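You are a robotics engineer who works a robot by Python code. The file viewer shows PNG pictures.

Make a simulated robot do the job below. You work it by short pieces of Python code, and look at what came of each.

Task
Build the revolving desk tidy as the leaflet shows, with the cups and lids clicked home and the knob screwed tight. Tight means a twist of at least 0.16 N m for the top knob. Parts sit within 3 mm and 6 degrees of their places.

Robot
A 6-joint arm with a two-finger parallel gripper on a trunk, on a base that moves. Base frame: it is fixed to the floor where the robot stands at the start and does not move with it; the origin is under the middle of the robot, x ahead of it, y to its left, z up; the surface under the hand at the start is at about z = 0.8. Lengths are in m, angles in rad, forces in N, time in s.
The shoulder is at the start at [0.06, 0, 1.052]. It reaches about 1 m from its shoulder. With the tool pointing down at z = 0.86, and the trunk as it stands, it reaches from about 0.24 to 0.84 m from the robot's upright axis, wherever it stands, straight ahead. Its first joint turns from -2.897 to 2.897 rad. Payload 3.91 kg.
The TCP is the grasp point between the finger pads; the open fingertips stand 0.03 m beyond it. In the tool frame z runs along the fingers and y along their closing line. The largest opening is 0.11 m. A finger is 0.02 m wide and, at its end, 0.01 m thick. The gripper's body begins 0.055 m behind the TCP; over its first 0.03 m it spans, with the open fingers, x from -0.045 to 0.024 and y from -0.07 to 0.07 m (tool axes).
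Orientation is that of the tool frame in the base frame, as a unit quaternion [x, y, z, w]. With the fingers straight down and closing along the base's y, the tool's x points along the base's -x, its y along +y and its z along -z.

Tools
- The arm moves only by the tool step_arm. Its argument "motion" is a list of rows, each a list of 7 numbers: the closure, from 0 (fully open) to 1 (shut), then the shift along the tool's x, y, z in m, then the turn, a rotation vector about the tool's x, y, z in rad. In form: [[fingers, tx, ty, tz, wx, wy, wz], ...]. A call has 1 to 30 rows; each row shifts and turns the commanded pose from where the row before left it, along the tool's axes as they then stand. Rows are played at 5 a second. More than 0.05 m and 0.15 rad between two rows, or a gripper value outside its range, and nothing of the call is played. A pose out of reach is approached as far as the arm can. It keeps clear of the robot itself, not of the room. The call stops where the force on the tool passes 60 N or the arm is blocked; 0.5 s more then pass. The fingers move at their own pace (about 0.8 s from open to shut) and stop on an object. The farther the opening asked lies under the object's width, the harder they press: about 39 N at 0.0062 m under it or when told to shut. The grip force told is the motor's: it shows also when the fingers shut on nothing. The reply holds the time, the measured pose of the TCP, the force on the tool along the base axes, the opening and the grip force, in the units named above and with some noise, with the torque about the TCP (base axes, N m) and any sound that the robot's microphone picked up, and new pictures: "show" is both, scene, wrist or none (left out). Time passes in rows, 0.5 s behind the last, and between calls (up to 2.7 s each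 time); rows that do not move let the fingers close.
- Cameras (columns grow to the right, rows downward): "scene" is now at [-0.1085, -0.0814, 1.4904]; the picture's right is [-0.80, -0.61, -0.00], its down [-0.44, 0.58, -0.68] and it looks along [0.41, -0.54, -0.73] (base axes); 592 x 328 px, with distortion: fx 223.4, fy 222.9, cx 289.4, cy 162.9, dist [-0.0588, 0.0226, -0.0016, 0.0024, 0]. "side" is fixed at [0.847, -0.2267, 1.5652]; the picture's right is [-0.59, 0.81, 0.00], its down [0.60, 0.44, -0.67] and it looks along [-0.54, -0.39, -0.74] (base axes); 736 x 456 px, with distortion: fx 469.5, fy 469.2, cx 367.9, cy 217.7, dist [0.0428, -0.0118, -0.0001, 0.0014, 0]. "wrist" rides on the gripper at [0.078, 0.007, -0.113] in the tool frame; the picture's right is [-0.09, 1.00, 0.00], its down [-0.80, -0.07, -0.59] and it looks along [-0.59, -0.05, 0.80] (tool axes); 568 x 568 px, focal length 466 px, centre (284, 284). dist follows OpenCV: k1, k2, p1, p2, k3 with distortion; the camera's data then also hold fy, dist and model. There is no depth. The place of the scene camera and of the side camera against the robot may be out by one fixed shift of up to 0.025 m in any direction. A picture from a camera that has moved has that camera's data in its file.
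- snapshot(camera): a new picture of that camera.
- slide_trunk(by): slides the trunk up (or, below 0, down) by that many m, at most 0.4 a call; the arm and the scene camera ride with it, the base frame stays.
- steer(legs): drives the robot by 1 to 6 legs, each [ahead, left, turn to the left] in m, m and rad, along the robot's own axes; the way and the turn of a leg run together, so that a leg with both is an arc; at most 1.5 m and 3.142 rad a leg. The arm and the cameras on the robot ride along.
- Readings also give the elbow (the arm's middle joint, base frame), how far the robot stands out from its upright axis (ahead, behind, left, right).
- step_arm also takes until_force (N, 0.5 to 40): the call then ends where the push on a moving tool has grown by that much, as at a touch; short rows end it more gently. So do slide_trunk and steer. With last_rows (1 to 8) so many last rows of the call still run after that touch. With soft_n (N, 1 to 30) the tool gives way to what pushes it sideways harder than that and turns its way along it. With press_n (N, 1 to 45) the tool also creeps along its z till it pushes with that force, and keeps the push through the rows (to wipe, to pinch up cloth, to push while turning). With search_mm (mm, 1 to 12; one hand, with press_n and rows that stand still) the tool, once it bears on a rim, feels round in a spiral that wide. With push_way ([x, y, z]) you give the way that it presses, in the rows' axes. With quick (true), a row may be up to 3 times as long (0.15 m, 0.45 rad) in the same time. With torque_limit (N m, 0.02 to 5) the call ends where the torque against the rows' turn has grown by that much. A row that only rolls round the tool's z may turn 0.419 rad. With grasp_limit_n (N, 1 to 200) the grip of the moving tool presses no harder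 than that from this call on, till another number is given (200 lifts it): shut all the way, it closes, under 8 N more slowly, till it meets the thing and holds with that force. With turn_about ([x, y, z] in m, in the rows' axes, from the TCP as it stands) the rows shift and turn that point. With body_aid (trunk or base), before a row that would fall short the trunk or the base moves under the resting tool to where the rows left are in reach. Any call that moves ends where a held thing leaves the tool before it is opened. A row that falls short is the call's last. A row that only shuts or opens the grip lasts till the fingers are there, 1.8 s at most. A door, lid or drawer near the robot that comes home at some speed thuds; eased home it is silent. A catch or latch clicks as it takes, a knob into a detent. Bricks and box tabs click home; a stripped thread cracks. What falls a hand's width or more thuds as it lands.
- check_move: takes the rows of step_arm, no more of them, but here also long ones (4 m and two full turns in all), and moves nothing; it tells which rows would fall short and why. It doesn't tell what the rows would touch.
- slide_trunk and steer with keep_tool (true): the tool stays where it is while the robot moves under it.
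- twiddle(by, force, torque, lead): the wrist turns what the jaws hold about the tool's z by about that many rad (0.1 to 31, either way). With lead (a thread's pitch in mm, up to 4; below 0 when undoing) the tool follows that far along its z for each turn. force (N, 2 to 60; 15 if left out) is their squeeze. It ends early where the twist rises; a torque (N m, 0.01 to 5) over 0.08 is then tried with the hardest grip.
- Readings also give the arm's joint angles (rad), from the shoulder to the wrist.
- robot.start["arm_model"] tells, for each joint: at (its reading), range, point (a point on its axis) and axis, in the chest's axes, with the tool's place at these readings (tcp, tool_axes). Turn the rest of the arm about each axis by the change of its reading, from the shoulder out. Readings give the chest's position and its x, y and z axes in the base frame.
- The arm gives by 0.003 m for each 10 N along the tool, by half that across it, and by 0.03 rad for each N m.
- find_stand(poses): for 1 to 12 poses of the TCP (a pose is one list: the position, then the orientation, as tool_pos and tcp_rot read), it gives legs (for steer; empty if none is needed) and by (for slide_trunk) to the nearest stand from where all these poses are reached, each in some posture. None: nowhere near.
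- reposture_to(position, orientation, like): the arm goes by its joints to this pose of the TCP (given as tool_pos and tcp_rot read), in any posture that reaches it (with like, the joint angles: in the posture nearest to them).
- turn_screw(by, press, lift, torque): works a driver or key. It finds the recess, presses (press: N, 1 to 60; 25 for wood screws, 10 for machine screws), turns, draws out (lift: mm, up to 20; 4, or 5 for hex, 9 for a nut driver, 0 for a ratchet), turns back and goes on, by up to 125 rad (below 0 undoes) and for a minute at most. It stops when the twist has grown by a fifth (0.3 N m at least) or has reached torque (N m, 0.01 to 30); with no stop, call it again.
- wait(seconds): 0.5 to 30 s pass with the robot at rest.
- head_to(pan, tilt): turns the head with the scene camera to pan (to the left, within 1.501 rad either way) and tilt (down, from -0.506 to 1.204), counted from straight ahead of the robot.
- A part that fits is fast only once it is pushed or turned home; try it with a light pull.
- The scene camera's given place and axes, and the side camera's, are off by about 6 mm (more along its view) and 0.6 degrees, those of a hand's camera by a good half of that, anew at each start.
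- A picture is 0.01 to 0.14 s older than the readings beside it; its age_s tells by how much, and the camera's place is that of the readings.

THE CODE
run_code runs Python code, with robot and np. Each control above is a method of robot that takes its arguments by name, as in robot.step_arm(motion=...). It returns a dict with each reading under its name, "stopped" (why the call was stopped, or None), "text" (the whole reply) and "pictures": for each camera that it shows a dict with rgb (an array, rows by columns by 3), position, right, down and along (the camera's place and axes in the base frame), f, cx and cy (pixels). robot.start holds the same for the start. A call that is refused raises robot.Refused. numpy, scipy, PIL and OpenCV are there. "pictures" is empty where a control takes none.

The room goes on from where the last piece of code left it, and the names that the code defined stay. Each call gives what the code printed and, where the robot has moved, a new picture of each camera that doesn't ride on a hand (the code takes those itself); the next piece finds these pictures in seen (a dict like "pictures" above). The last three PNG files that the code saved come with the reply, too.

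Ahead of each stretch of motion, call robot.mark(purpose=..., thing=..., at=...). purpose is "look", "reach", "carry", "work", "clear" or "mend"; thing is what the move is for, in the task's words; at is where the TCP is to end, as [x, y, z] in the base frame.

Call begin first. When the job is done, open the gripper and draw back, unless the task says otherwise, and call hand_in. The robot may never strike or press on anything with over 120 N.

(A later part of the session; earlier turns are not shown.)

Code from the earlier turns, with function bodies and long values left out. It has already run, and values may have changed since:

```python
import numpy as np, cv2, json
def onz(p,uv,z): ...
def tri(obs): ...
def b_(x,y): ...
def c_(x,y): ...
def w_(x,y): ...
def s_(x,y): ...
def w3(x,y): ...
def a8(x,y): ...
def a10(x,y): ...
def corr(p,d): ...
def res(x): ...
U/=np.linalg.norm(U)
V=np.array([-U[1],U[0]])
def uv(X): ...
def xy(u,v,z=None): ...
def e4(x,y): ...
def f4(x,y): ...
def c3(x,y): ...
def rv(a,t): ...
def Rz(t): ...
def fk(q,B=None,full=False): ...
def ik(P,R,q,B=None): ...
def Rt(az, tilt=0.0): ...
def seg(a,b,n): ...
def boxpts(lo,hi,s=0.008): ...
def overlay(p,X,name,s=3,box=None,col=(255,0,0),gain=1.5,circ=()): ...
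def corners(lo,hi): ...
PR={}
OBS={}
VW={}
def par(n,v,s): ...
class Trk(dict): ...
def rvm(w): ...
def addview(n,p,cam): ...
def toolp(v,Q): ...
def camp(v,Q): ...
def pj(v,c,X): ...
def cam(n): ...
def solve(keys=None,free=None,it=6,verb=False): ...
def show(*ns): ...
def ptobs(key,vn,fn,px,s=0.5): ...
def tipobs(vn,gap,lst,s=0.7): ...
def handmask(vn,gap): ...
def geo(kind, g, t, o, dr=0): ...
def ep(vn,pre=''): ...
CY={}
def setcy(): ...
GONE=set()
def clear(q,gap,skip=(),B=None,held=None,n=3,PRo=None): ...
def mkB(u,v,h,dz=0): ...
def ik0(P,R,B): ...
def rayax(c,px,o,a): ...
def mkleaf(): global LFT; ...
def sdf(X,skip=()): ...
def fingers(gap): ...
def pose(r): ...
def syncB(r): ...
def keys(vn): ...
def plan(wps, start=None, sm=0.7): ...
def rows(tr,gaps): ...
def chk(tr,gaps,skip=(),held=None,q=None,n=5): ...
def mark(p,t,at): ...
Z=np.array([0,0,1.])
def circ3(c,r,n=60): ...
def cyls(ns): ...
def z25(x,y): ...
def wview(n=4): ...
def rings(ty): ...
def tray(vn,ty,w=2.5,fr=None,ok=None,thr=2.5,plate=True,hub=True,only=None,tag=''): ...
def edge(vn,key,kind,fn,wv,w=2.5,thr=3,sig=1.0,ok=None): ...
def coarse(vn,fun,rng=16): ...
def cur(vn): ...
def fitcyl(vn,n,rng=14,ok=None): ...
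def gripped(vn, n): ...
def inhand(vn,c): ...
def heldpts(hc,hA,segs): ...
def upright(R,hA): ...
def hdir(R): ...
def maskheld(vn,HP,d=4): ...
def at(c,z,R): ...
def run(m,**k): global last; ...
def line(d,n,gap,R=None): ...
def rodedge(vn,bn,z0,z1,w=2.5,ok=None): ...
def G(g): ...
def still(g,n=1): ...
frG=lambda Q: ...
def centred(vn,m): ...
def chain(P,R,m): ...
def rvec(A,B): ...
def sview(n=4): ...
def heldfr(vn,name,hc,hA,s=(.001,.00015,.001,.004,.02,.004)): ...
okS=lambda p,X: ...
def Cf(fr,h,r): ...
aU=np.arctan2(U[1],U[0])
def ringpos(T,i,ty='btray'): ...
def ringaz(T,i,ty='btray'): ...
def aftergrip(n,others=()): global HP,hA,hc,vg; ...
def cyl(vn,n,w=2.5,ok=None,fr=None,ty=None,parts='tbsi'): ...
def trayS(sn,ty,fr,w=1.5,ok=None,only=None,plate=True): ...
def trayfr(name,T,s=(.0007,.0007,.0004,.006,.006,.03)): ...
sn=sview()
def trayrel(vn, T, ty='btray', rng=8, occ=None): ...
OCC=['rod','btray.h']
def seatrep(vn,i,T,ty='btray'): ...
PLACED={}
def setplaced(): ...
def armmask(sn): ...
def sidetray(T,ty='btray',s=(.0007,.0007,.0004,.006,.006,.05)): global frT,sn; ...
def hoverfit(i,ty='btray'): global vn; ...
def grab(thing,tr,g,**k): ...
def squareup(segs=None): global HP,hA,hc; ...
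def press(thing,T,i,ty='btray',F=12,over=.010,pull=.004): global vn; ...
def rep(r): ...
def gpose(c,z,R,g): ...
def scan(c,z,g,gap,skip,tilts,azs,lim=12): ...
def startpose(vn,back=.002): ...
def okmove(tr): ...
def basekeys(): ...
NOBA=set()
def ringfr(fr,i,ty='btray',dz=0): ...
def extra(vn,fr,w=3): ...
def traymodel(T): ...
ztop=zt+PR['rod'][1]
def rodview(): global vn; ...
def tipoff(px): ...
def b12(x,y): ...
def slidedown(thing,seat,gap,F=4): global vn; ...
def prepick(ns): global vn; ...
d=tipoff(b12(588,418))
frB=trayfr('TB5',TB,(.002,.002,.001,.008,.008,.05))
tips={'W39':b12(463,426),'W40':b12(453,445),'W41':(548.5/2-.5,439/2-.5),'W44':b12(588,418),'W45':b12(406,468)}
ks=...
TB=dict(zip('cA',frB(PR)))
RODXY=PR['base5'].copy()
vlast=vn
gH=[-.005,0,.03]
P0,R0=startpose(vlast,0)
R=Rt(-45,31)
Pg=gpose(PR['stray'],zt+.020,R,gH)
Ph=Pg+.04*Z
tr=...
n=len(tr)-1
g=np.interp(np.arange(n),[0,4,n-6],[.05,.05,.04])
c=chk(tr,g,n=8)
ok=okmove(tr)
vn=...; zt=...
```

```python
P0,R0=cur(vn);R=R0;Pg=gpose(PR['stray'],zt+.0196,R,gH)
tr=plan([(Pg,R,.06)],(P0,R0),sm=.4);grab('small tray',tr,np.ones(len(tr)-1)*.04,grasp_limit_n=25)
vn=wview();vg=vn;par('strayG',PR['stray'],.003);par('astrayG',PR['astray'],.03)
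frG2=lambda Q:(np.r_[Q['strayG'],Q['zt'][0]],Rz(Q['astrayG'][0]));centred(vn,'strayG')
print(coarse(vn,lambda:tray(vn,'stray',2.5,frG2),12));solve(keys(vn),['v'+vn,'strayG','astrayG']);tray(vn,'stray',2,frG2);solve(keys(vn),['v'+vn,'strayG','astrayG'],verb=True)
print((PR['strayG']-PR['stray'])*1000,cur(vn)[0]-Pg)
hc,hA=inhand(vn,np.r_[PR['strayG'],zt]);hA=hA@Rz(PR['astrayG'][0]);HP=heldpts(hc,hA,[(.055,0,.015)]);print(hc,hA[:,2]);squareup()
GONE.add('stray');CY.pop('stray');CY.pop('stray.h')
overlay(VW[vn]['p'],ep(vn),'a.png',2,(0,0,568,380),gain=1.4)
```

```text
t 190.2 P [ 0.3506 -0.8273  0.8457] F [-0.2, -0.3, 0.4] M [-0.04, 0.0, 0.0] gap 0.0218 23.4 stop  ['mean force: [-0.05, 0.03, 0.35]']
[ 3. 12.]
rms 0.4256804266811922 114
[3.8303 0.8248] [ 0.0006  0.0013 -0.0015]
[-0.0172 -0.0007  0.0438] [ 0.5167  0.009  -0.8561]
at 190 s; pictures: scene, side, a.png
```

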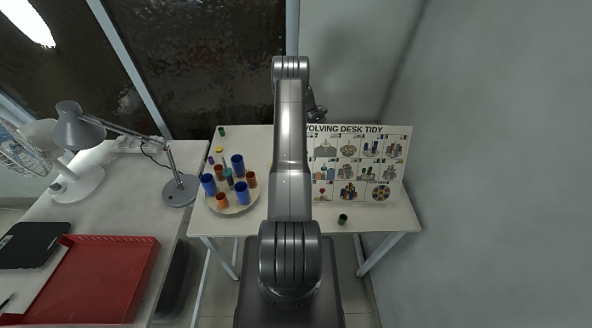

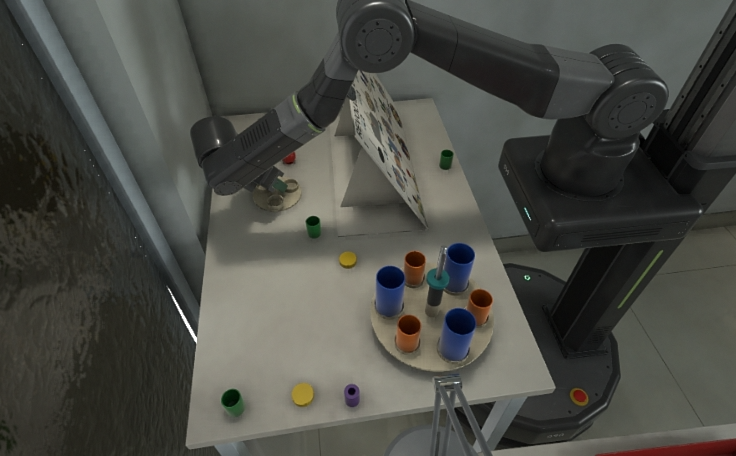

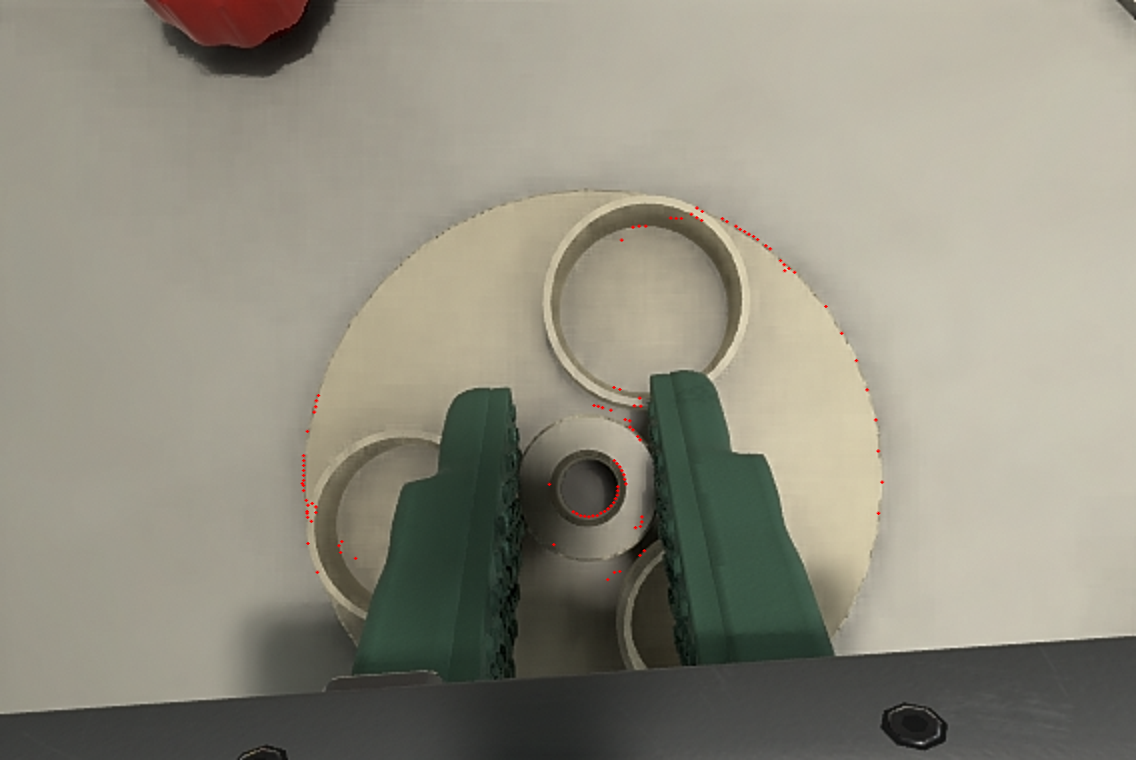

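```python
c=cam(vn);h_=onz(c,(588/2,487/2),zt+.0287);r_=onz(c,(646/2,301/2),zt+.0146);d=(r_-h_)[:2];print(np.hypot(*d))
par('strayG',h_[:2],.003);par('astrayG',np.arctan2(d[1],d[0]),.03)
for w in(3,2): tray(vn,'stray',w,frG2);solve(keys(vn),['v'+vn,'strayG','astrayG'],verb=True)
hc,hA=inhand(vn,np.r_[PR['strayG'],zt]);hA=hA@Rz(PR['astrayG'][0]);NOBA.add(vn)
OBS.pop((vn,'centred'));fr=heldfr(vn,'h'+vn,hc,hA,(.002,.001,.002,.03,.03,.03));tray(vn,'stray',2,fr);solve(keys(vn),['h'+vn],verb=True);show('h'+vn)
HP=heldpts(hc,hA,[(.055,0,.015)]);print(hc,hA[:,2],'hub top in tool',hc+hA[:,2]*.0287)
overlay(VW[vn]['p'],ep(vn),'a.png',2,(0,0,568,380),gain=1.4)
P0,R0=cur(vg)
def azof(v): return np.degrees(np.arctan2(v[:2]@V,v[:2]@U))
da=(ringaz(TB,4)-azof((R0@hA)[:,0])+60)%120-60;print(da,azof(R0[:,0]))
R=upright(Rz(np.radians(da))@R0,hA);Ph=at(RODXY,ztop+.012,R)
tr=plan([(P0+.04*Z,R0,.1),(P0+.10*Z,R0),(xy(.27,.41,1.06),R),(Ph+.045*Z+np.r_[.06*V,0],R),(Ph+.025*Z,R,.15),(Ph,R,.06)],(P0,R0),sm=.6);c=chk(tr,.022,('table',),HP,n=8);okmove(tr)
```

```text
0.033738234428015025
rms 0.2527194924282289 501
rms 0.21258828226103207 477
rms 0.21096459093699393 476
hW48 [-0.02 -0.    0.1  -0.82  1.91 -0.17] +- [0.05 0.05 0.16 2.4  2.97 1.62]
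[-0.0191 -0.0002  0.0438] [ 0.5166  0.0087 -0.8562] hub top in tool [-0.0043  0.      0.0192]
20.217812888248062 -44.777339981218404
rows 23 ikerr 0.0000 maxdq 0.07 minq6 1.37 q [-0.83  0.64  1.53 -0.16  1.5  -0.28] [(31, 'fing-rod', 22), (32, 'arm-leaflet', 0), (41, 'held-knob', 0), (51, 'held-rod', 17), (55, 'arm-window', 0), (71, 'fing-knob', 0), (76, 'body-table', 0), (76, 'body-window', 0)]
every row is in reach
at 190 s; pictures: scene, side, a.png
```

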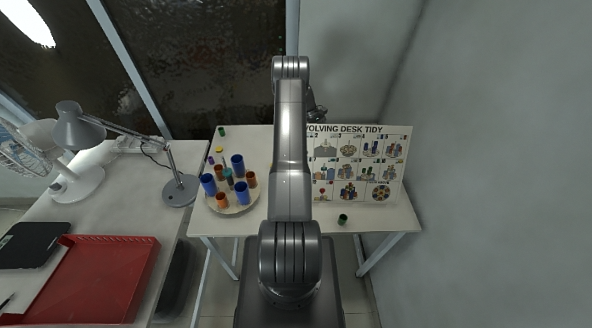

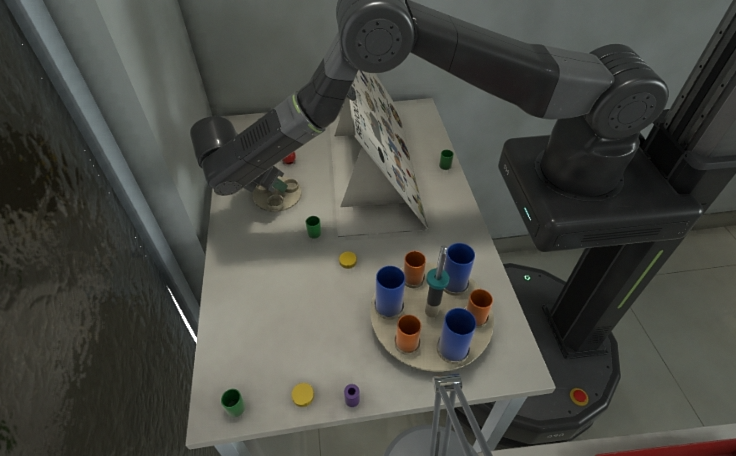

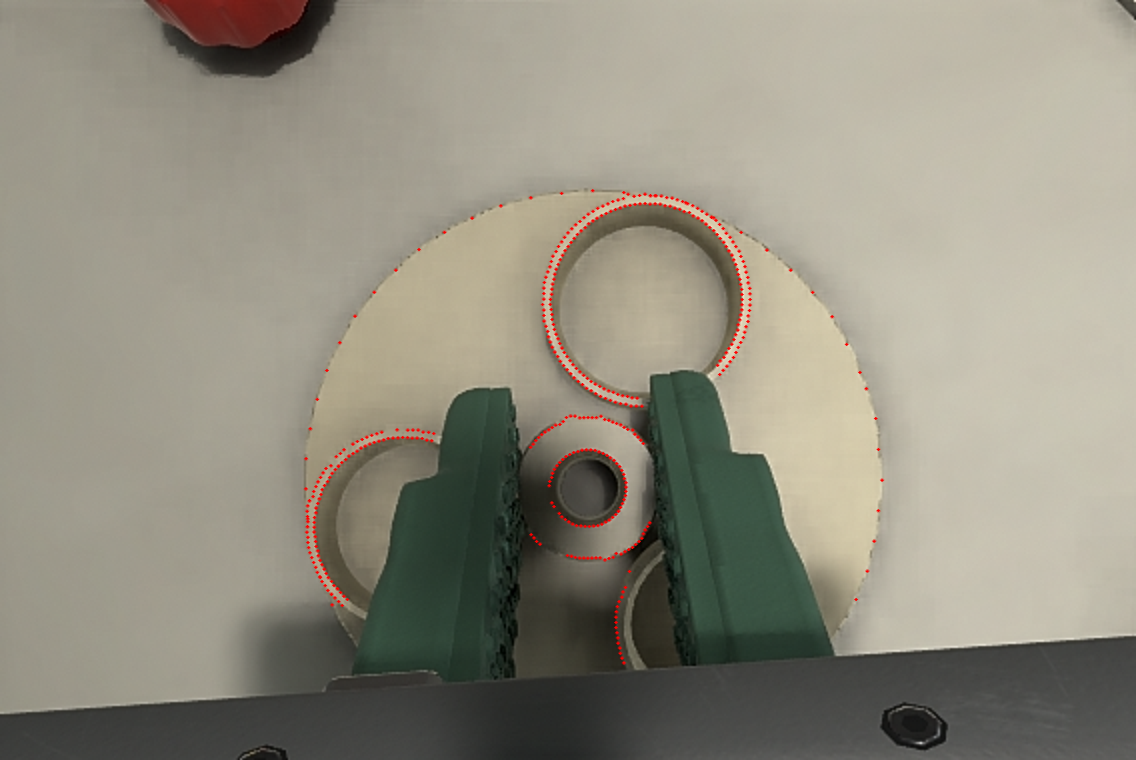

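```python
mark('carry','small tray',Ph);r=run(rows(tr,0));rodview()
def refit_stray(vn):
    global hc,hA,HP
    fr=heldfr(vn,'h'+vn,hc,hA,(.002,.001,.002,.03,.03,.03))
    for w in(3,2): tray(vn,'stray',w,fr);solve(keys(vn),['h'+vn])
    show('h'+vn);c,A=fr(PR);P,R=cur(vn);hc=R.T@(c-P);hA=R.T@A;HP=heldpts(hc,hA,[(.055,0,.015)]);print((c-np.r_[RODXY,zt])*1000,A[:,2],azof(A[:,0]))
    overlay(VW[vn]['p'],ep(vn),'a.png',2,(0,0,568,380),gain=1.3);return c,A
refit_stray(vn)
```

```text
t 195.9 P [ 0.4236 -0.3764  1.0699] F [0.3, -0.3, -1.3] M [0.0, 0.02, -0.02] gap 0.0218 23.2 stop  []
W49 off by readings [ 0.1749  0.8686 11.2845] [-0.0045  0.0035  1.    ]
hW49 [ 0.01  0.03 -0.01 -2.21  2.72 -0.52] +- [0.05 0.04 0.15 2.31 2.84 1.53]
[  0.802    0.788  224.7028] [-0.0012  0.0023  1.    ] -46.491022403228236
at 196 s; pictures: scene, side, b.png, a.png
```

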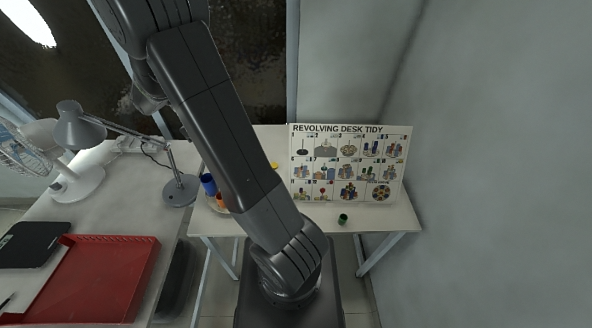

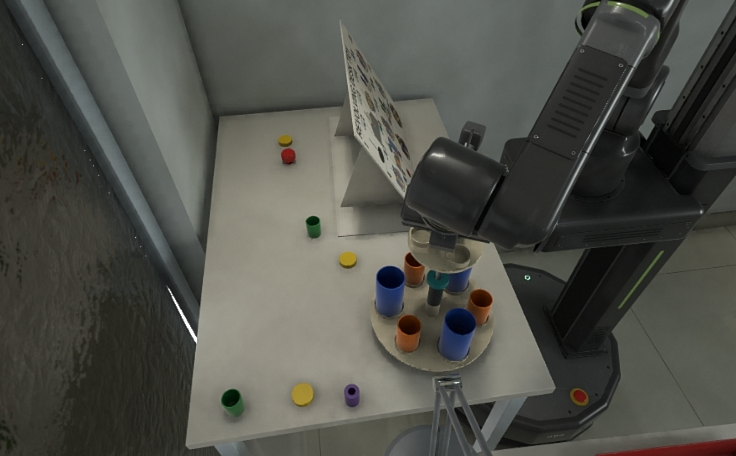

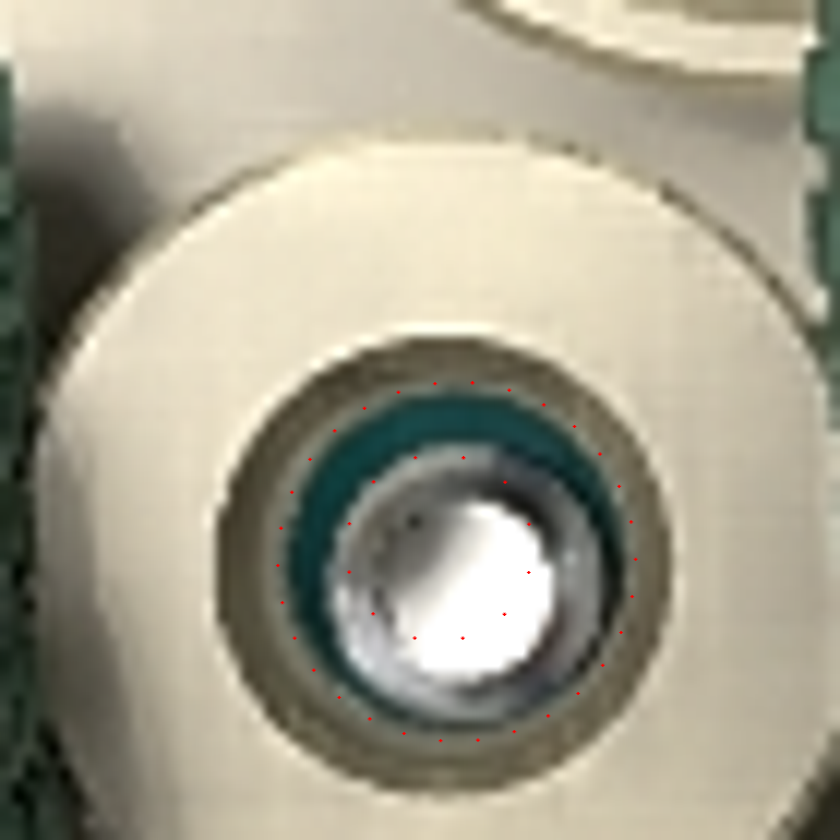

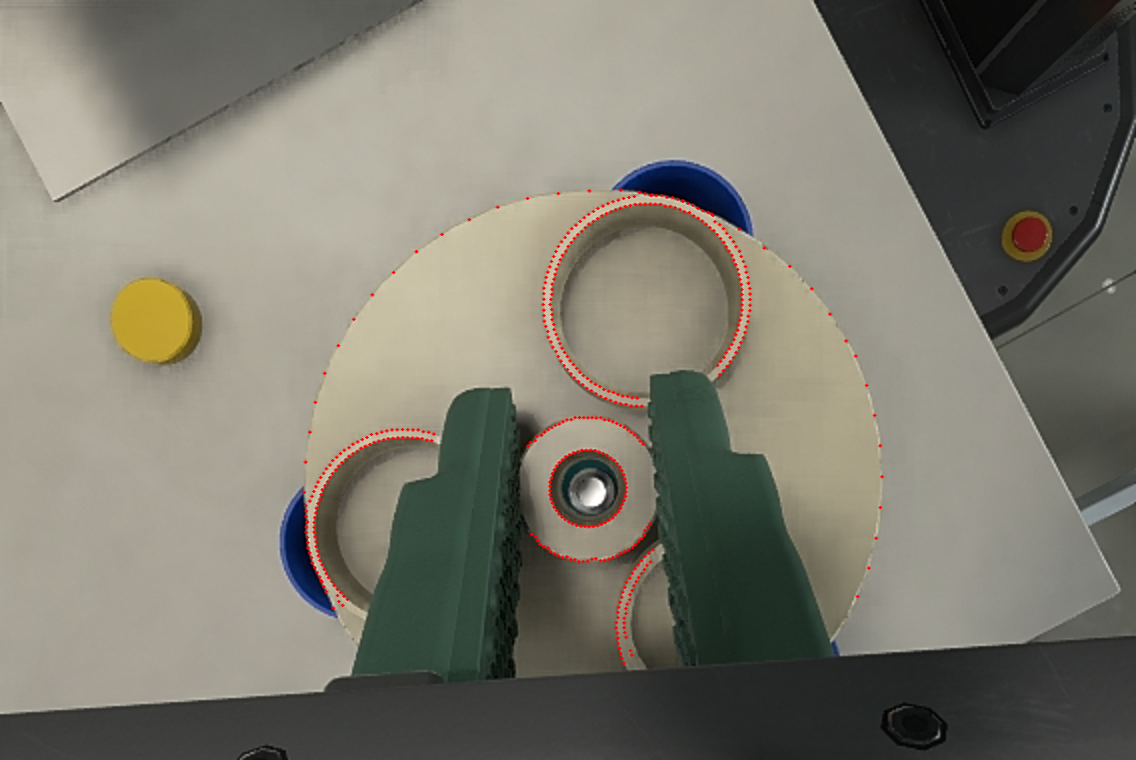

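```python
d=tipoff(b12(466,588));print(d*1000);P0,R0=cur(vn);dd=ztop-zt-.137
mark('carry','small tray',P0+d-dd*Z)
r=run(line([d[0],d[1],d[2]+.004],2,0,R0)+line(-(dd-.002)*Z,15,0,R0)+line(-.015*Z,6,0,R0),until_force=4)
vn=wview();NOBA.add(vn);c,A=refit_stray(vn)
```

```text
[  0.9269   0.3812 -11.2976]
t 200.5 P [ 0.425  -0.3773  0.9842] F [0.9, -0.9, -1.0] M [0.02, -0.01, -0.01] gap 0.0218 23.1 stop stopped in row 21: the force on the tool changed by as much as was asked []
hW50 [-0.   -0.03  0.07  1.83  3.41  1.34] +- [0.05 0.05 0.16 2.87 3.2  1.76]
[  0.0084   0.8498 138.2465] [0.0017 0.0068 1.    ] -46.34861509412741
at 201 s; pictures: scene, side, a.png
```

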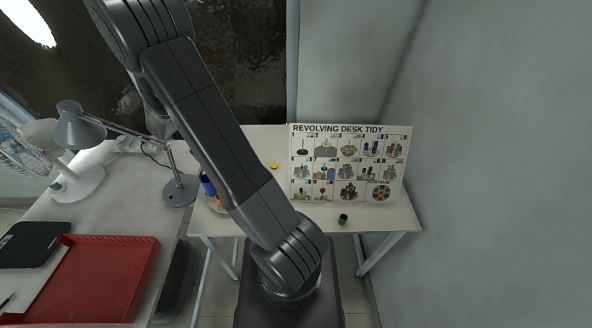

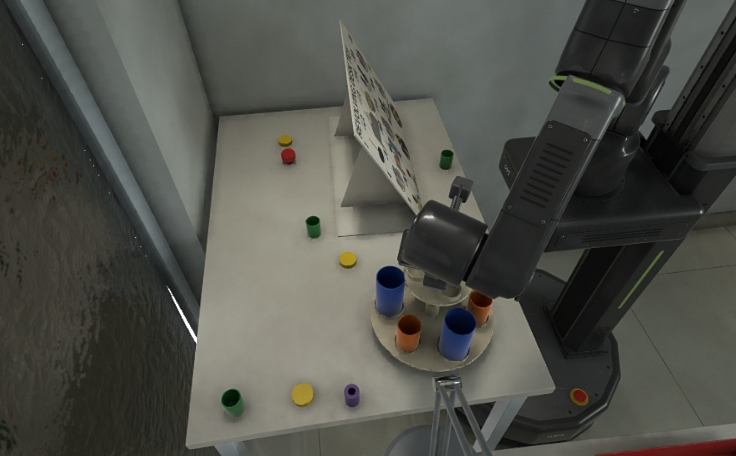

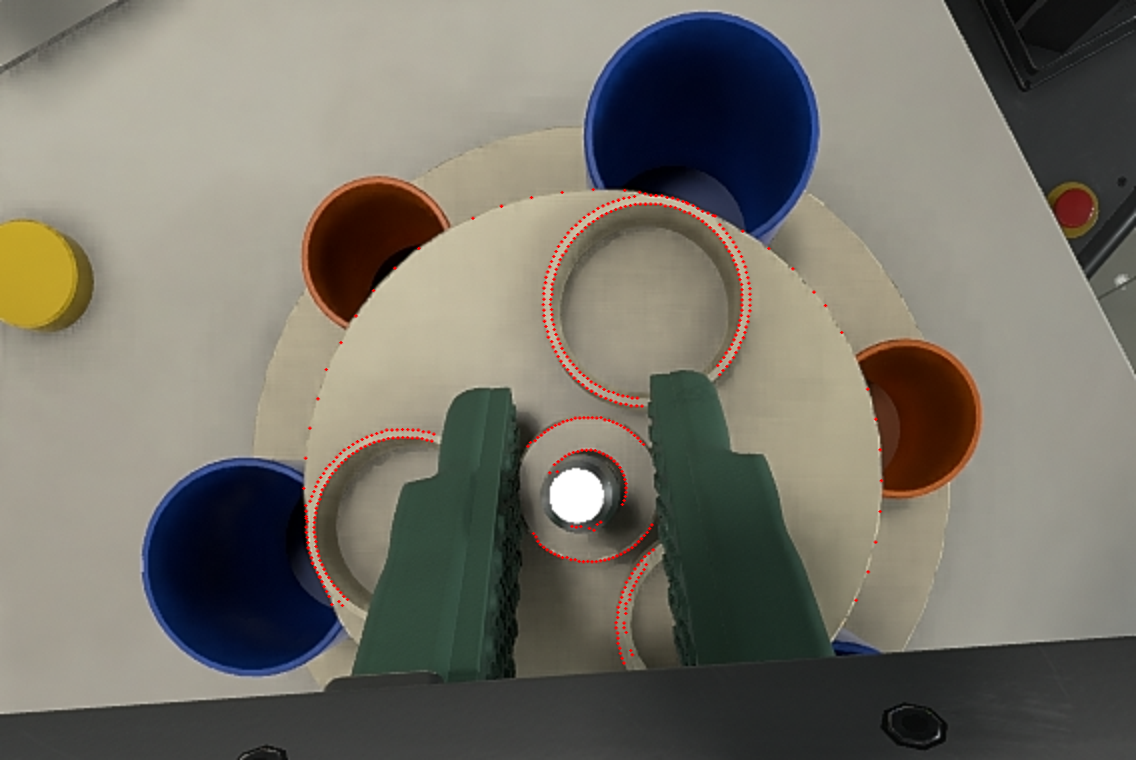

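```python
TS=dict(c=np.r_[RODXY,zt+.137],A=Rz(np.arctan2(A[1,0],A[0,0])));vlast=vn
CY['stray']=(RODXY,.055,zt+.137,zt+.152);CY['stray.h']=(RODXY,.012,zt+.137,zt+.166);OCC.append('stray.h')
gG=[0,0,.021];print([ringaz(TS,i,'stray') for i in range(3)])
scan(PR['gr3'],zt+.031,gG,.048,('gr3',),(0,),range(0,81,10),5)
P0,R0=startpose(vlast,0);R=Rt(55);Pg=gpose(PR['gr3'],zt+.031,R,gG)
tr=plan([(P0+.02*Z,R0,.08),(P0+.10*Z,R0,.2),(xy(.24,.36,1.06),Rt(15,14)),(Pg+.14*Z+np.r_[.015*V-.02*U,0],R),(Pg+.04*Z,R,.18),(Pg,R,.08)],(P0,R0),sm=.6);n=len(tr)-1
g=np.interp(np.arange(n),[0,1,3,n-6],[.030,.030,.04,.048]);c=chk(tr,g,n=8,skip=('stray',));ok=okmove(tr)
```

```text
[np.float64(-46.348615094127354), np.float64(73.65138490587258), np.float64(-166.3486150941274)]
  tilt 0  0:20fing-leaflet 10:20fing-leaflet 20:20fing-leaflet 30:21fing-leaflet 40:22fing-leaflet 50:22fing-table 60:22fing-table 70:22fing-table 80:22fing-table
rows 23 ikerr 0.0000 maxdq 0.22 minq6 0.66 q [-0.09  1.04  1.44  0.    0.66 -2.46] [(2, 'fing-stray.h', 0), (8, 'fing-rod', 0), (9, 'fing-gr3', 20), (19, 'fing-teal', 0), (22, 'fing-table', 22), (26, 'fing-leaflet', 22), (27, 'fing-dark', 0), (31, 'arm-leaflet', 22)]
every row is in reach
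at 201 s; pictures: scene, side
```

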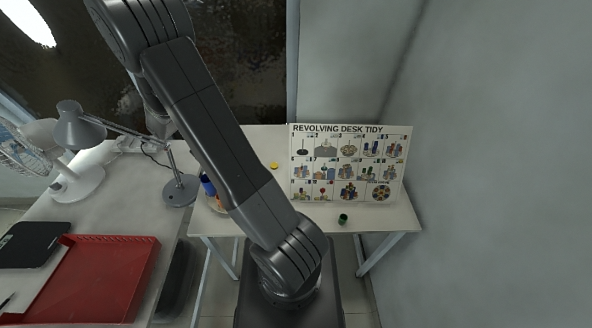

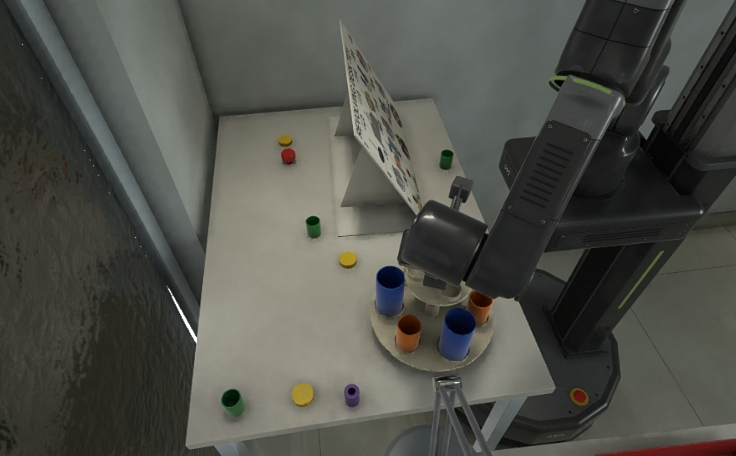

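```python
g=np.maximum(g,.032)
mark('clear','small tray',P0);run(still(.032))
grab('green cup',tr,g,grasp_limit_n=200);aftergrip('gr3');squareup()
TS=sidetray(TS,'stray',(.0006,.0006,.001,.006,.006,.08));print(TS['c']-np.r_[RODXY,zt],[ringaz(TS,i,'stray') for i in range(3)])
def straymodel(T): return np.concatenate([circ3(T['c']+.0037*Z,.0548),circ3(T['c']+.0287*Z,.0116,16)]+[circ3(ringpos(T,i,'stray')+.011*Z,.0174,24) for i in range(3)])
overlay(cam(sn),straymodel(TS),'b.png',10,(395,235,480,315),gain=1.3)
```

```text
t 201.4 P [ 0.4222 -0.3761  0.9834] F [-1.1, -0.7, 0.2] M [0.03, 0.0, 0.0] gap 0.0319 0.8 stop  ['mean force: [0.24, -0.2, -0.4]']
t 207.7 P [ 0.3809 -0.6836  0.8502] F [0.5, -0.5, -0.8] M [0.0, 0.0, -0.04] gap 0.0281 39.4 stop  ['mean force: [0.05, -0.02, 0.16]']
W51 shift [-1. 10.]
rms 0.21346425839671457 86
moved [-2.9463  3.9099]
hc [-2.1185 -0.0445 52.4188] [-0.0056  0.001  -1.    ]
TS11 [ 0.83  0.09 -1.06 -0.48  2.81 27.05] +- [ 0.45  0.33  0.72  5.78  5.67 20.97]
[0.0008 0.0001 0.1359] [np.float64(-44.80181019445478), np.float64(75.21809625230911), np.float64(-164.81183590295043)]
at 208 s; pictures: scene, side, a.png, b.png
```

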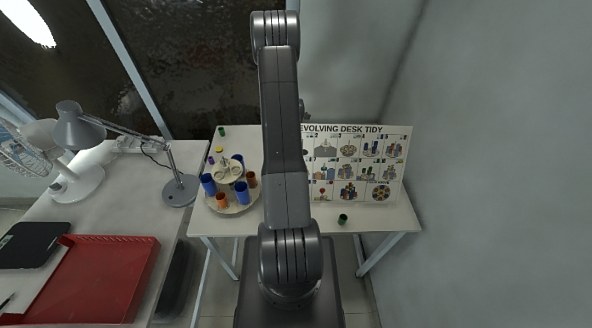

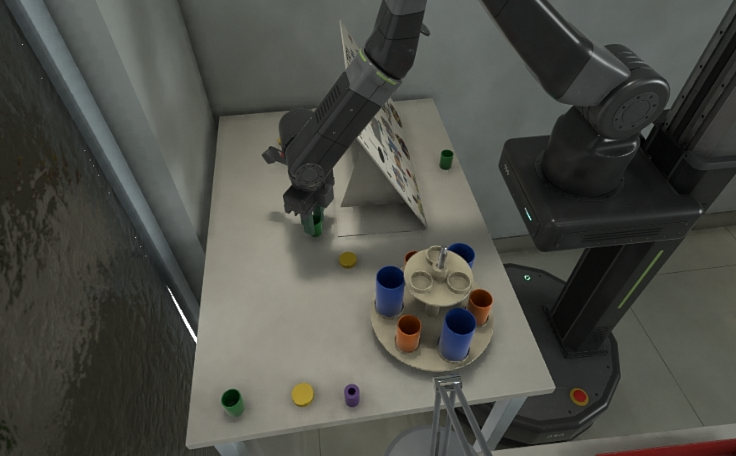

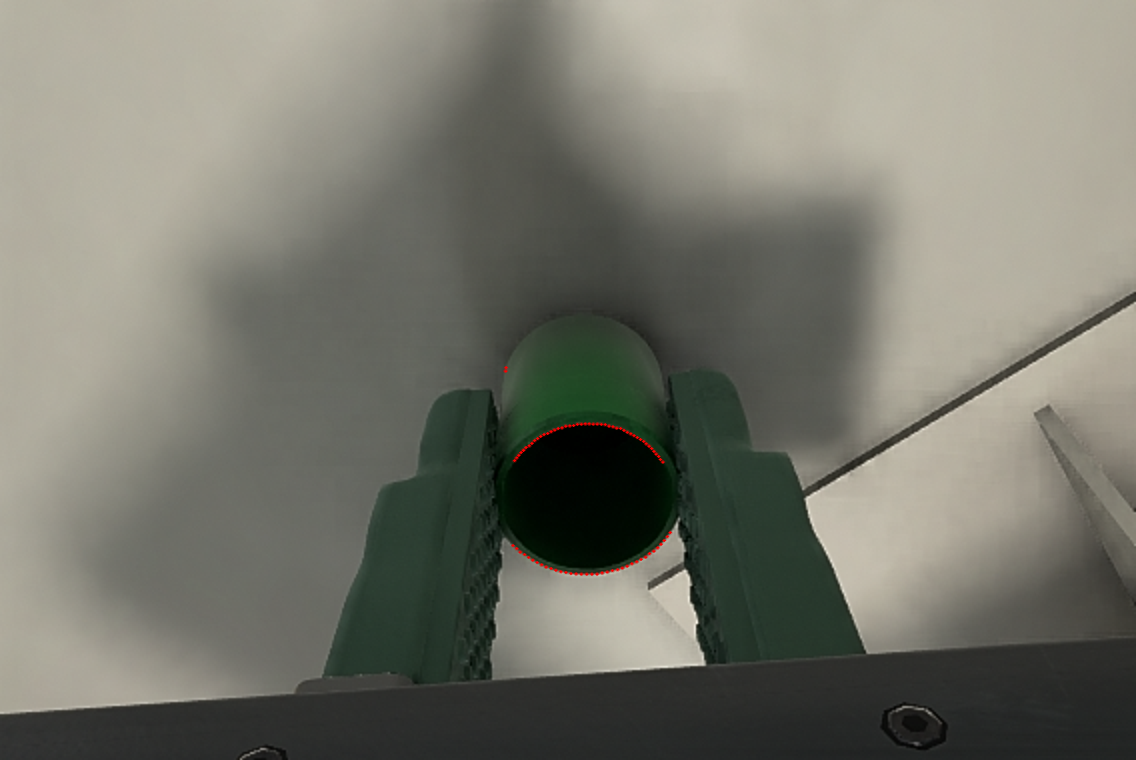

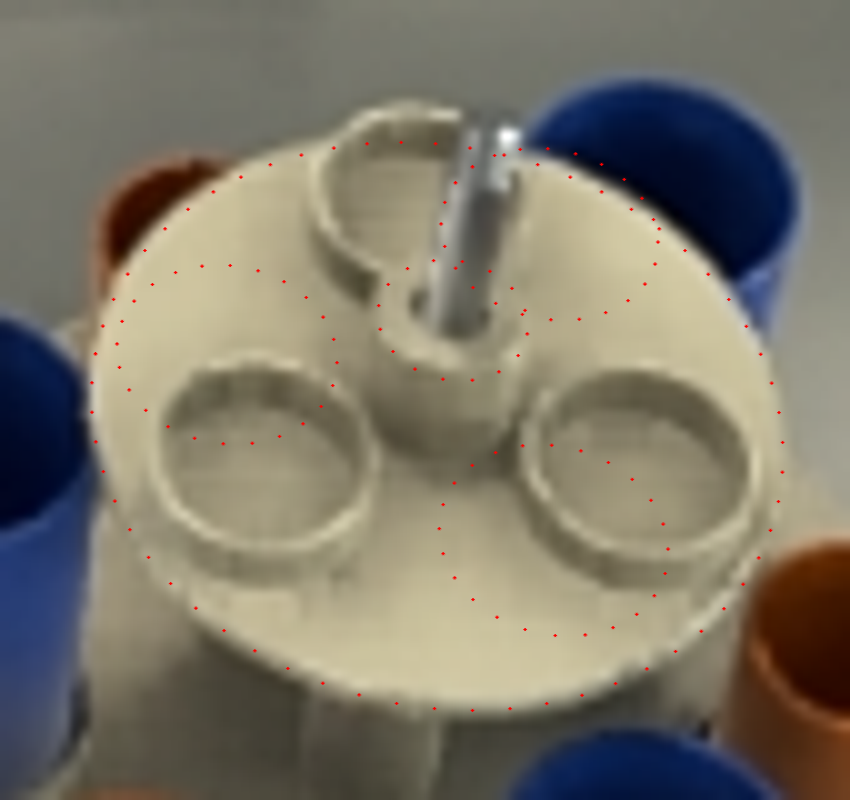

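```python
c=cam(sn);an=[azof(onz(c,(395+(x+.5)/10-.5,235+(y+.5)/10-.5),zt+.151)-np.r_[RODXY,0]) for x,y in((415,188),(264,452),(642,460))];print(an)
a0=np.mean([(a+60)%120-60 for a in an]);TS=dict(c=np.r_[RODXY,zt+.1365],A=Rz(aU+np.radians(a0)))
TS=sidetray(TS,'stray',(.0006,.0006,.001,.006,.006,.08));print(TS['c']-np.r_[RODXY,zt],[ringaz(TS,i,'stray') for i in range(3)])
overlay(cam(sn),straymodel(TS),'b.png',8,(395,235,480,315),gain=1.3)
def hoverzoom(T,i,r0=.0148):
    P,R=cur(vn);overlay(cam(vn),np.r_[circ3(ringpos(T,i,'stray')+.011*Z,.0174),circ3([0,0,0],r0)@(R@hA).T+P+R@hc],'c.png',7,(225,110,365,210),gain=1.8)
P0,R0=cur(vg);R=upright(Rt(80),hA);Ph=ringpos(TS,1,'stray')+.022*Z-R@hc;out=(ringpos(TS,1,'stray')-TS['c'])*[1,1,0]/.034
tr=plan([(P0+.05*Z,R0,.15),(P0+.14*Z+np.r_[.015*V-.03*U,0],R0),(Ph+.04*Z+.04*out,R),(Ph+.02*Z+.003*out,R,.12),(Ph,R,.06)],(P0,R0),sm=.6);c=chk(tr,.0285,('table',),HP,n=8)
if c>8 and okmove(tr):
    mark('carry','green cup',Ph);r=run(rows(tr,0));TS=hoverfit(1,'stray');NOBA.update([vn,sn,'S11']);hoverzoom(TS,1)
```

```text
[np.float64(-6.82020049669528), np.float64(110.03778669289103), np.float64(-130.21126513401808)]
TS12 [ 0.51 -0.17 -0.08 -1.67  3.24 -6.87] +- [0.44 0.25 0.66 5.47 5.34 7.71]
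[ 0.0005 -0.0002  0.1364] [np.float64(-9.388261965026839), np.float64(110.62613229715646), np.float64(-129.4122985244542)]
rows 17 ikerr 0.0000 maxdq 0.09 minq6 0.67 q [-0.71  0.58  1.72  0.01  0.85 -2.28] [(8, 'held-stray.h', 15), (10, 'held-stray', 16), (14, 'held-rod', 15), (16, 'fing-rod', 15), (21, 'fing-stray.h', 16), (25, 'held-teal', 16), (28, 'held-leaflet', 0), (30, 'arm-leaflet', 0)]
at 208 s; pictures: b.png
```

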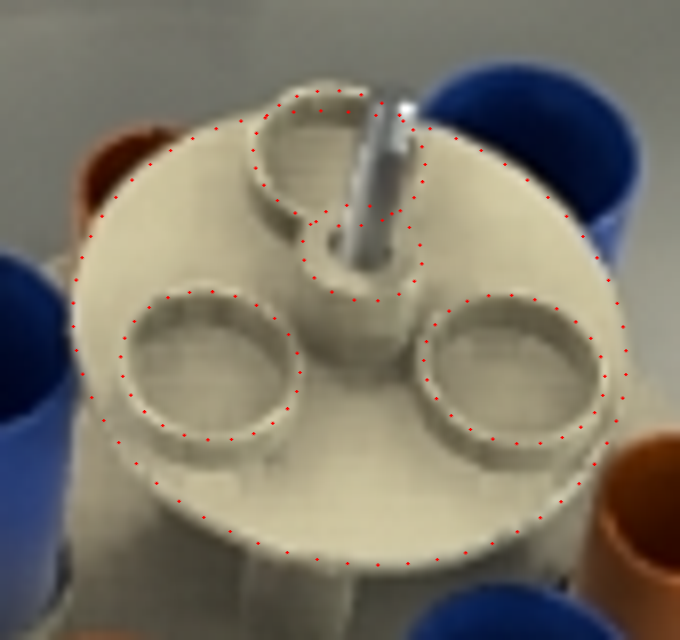

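```python
if okmove(tr):
    mark('carry','green cup',Ph);r=run(rows(tr,0));TS=hoverfit(1,'stray');NOBA.update([vn,sn,'S11']);hoverzoom(TS,1)
```

```text
every row is in reach
t 212.2 P [ 0.4511 -0.3977  1.0112] F [0.4, 0.2, -0.1] M [-0.01, 0.0, 0.01] gap 0.0281 39.6 stop  []
W52 [-3.   3.5]
rms 0.31329789976259814 568
off [-0.8452 -3.2247 18.3318] [0.0006 0.0052 1.    ] [-0.0017  0.0057  1.    ]
vW52 [-0.17 -0.9  -0.4  -0.15  0.16  0.13] +- [0.27 0.21 0.37 0.98 0.98 0.99]
at 212 s; pictures: scene, side, a.png, c.png
```

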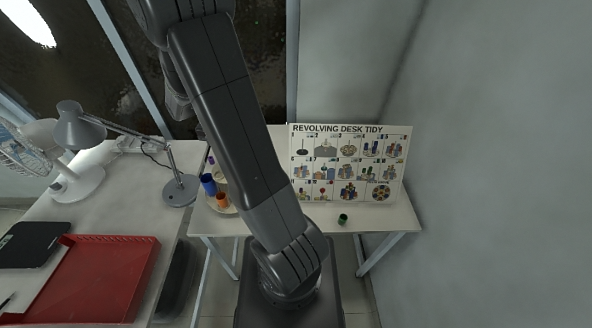

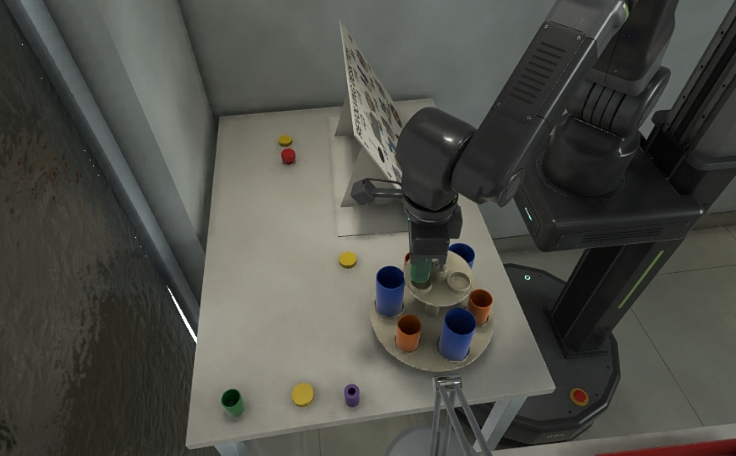

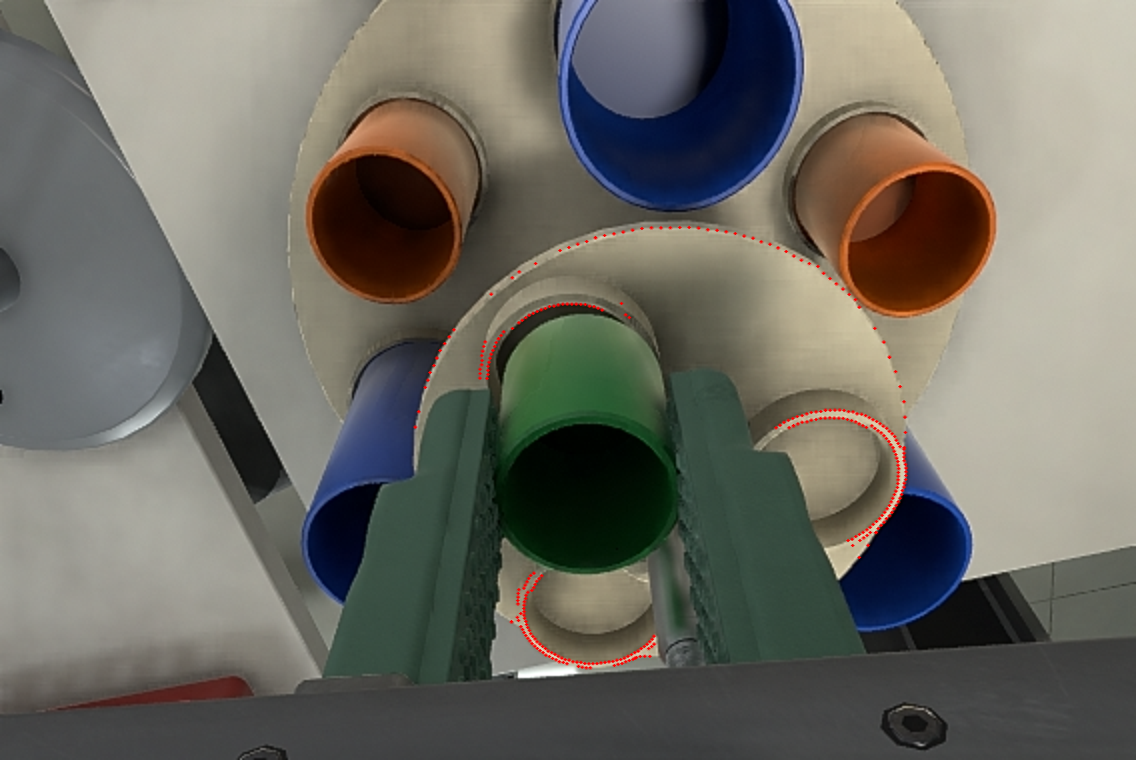

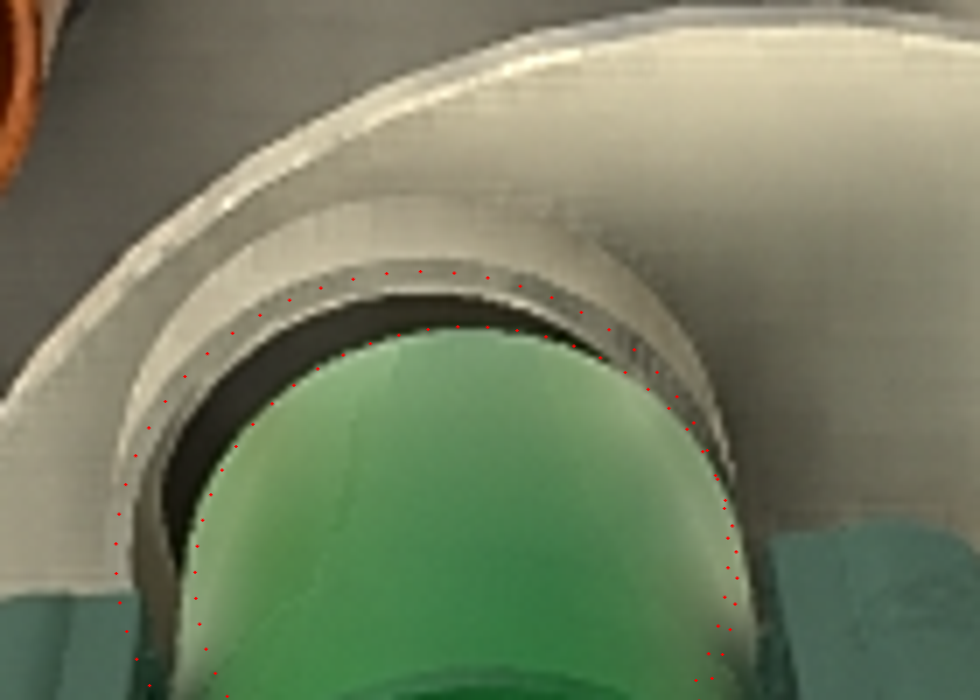

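```python
press('green cup',TS,1,'stray',pull=.0035);NOBA.update(['W53','W54'])
```

```text
t 215.0 P [ 0.452  -0.392   0.9908] F [1.1, -0.7, 2.5] M [-0.03, -0.03, -0.04] gap 0.0281 38.8 stop stopped in row 12: the force on the tool changed by as much as was asked []
W53 cup-ring [-0.41  0.47 -0.8 ] ring dz 0.22 tray axis [0.0167 0.0077 0.9998]
at 215 s; pictures: scene, side, a.png
```

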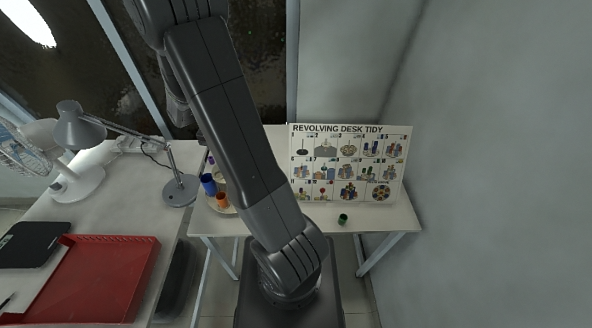

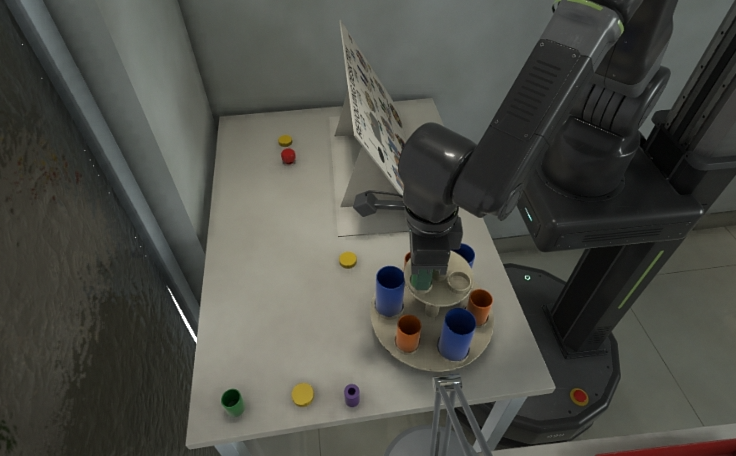

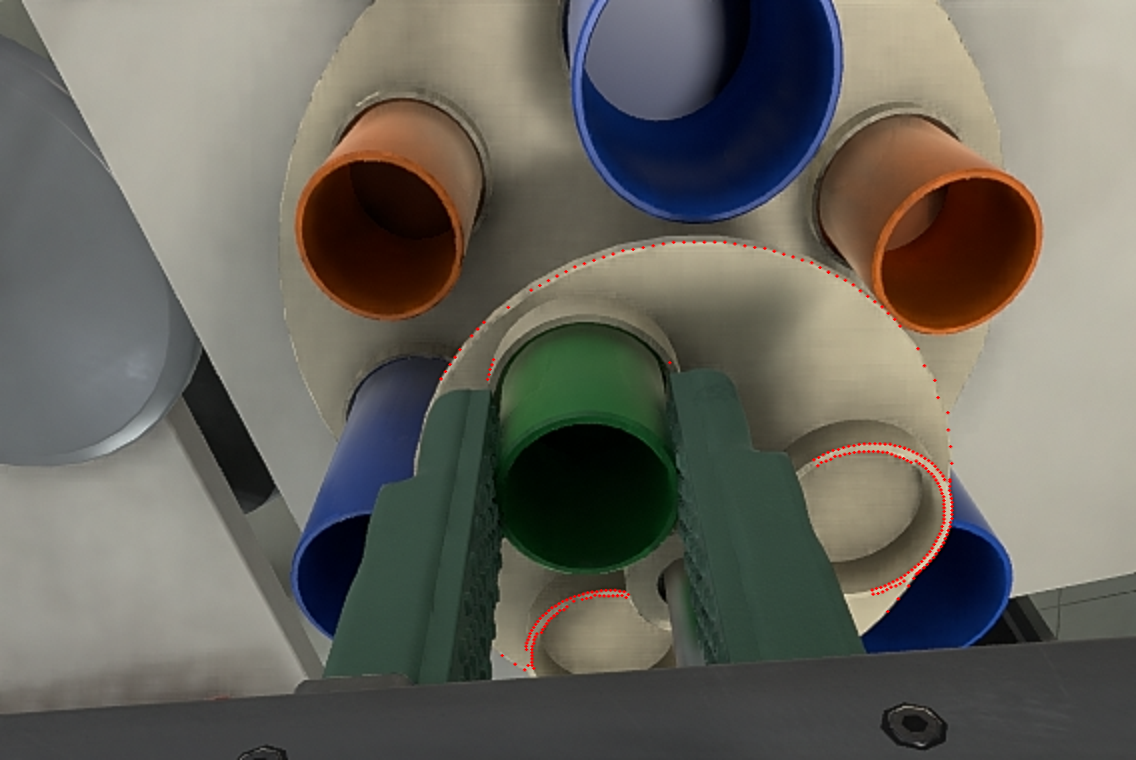

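```python
P0,R0=cur(vn);mark('work','green cup',P0-.001*Z)
r=run(line(-.012*Z,7,0,R0),until_force=22);vn=wview();NOBA.add(vn);seatrep(vn,1,TS,'stray')
if 'snap' in r['text']:
    mark('work','green cup',P0+.003*Z);r=run(line(.0035*Z,2,0,R0));vn=wview();NOBA.add(vn);seatrep(vn,1,TS,'stray')
overlay(VW[vn]['p'],ep(vn),'a.png',2,(0,0,568,380),gain=1.4)
```

```text
t 216.9 P [ 0.4522 -0.3923  0.9905] F [0.3, -0.6, 3.9] M [0.06, 0.0, -0.01] gap 0.0281 39.2 stop stopped in row 7: the force on the tool changed by as much as was asked []
W54 cup-ring [-0.26  0.39 -0.86] ring dz 1.59 tray axis [0.0284 0.0033 0.9996]
at 217 s; pictures: scene, side, a.png
```

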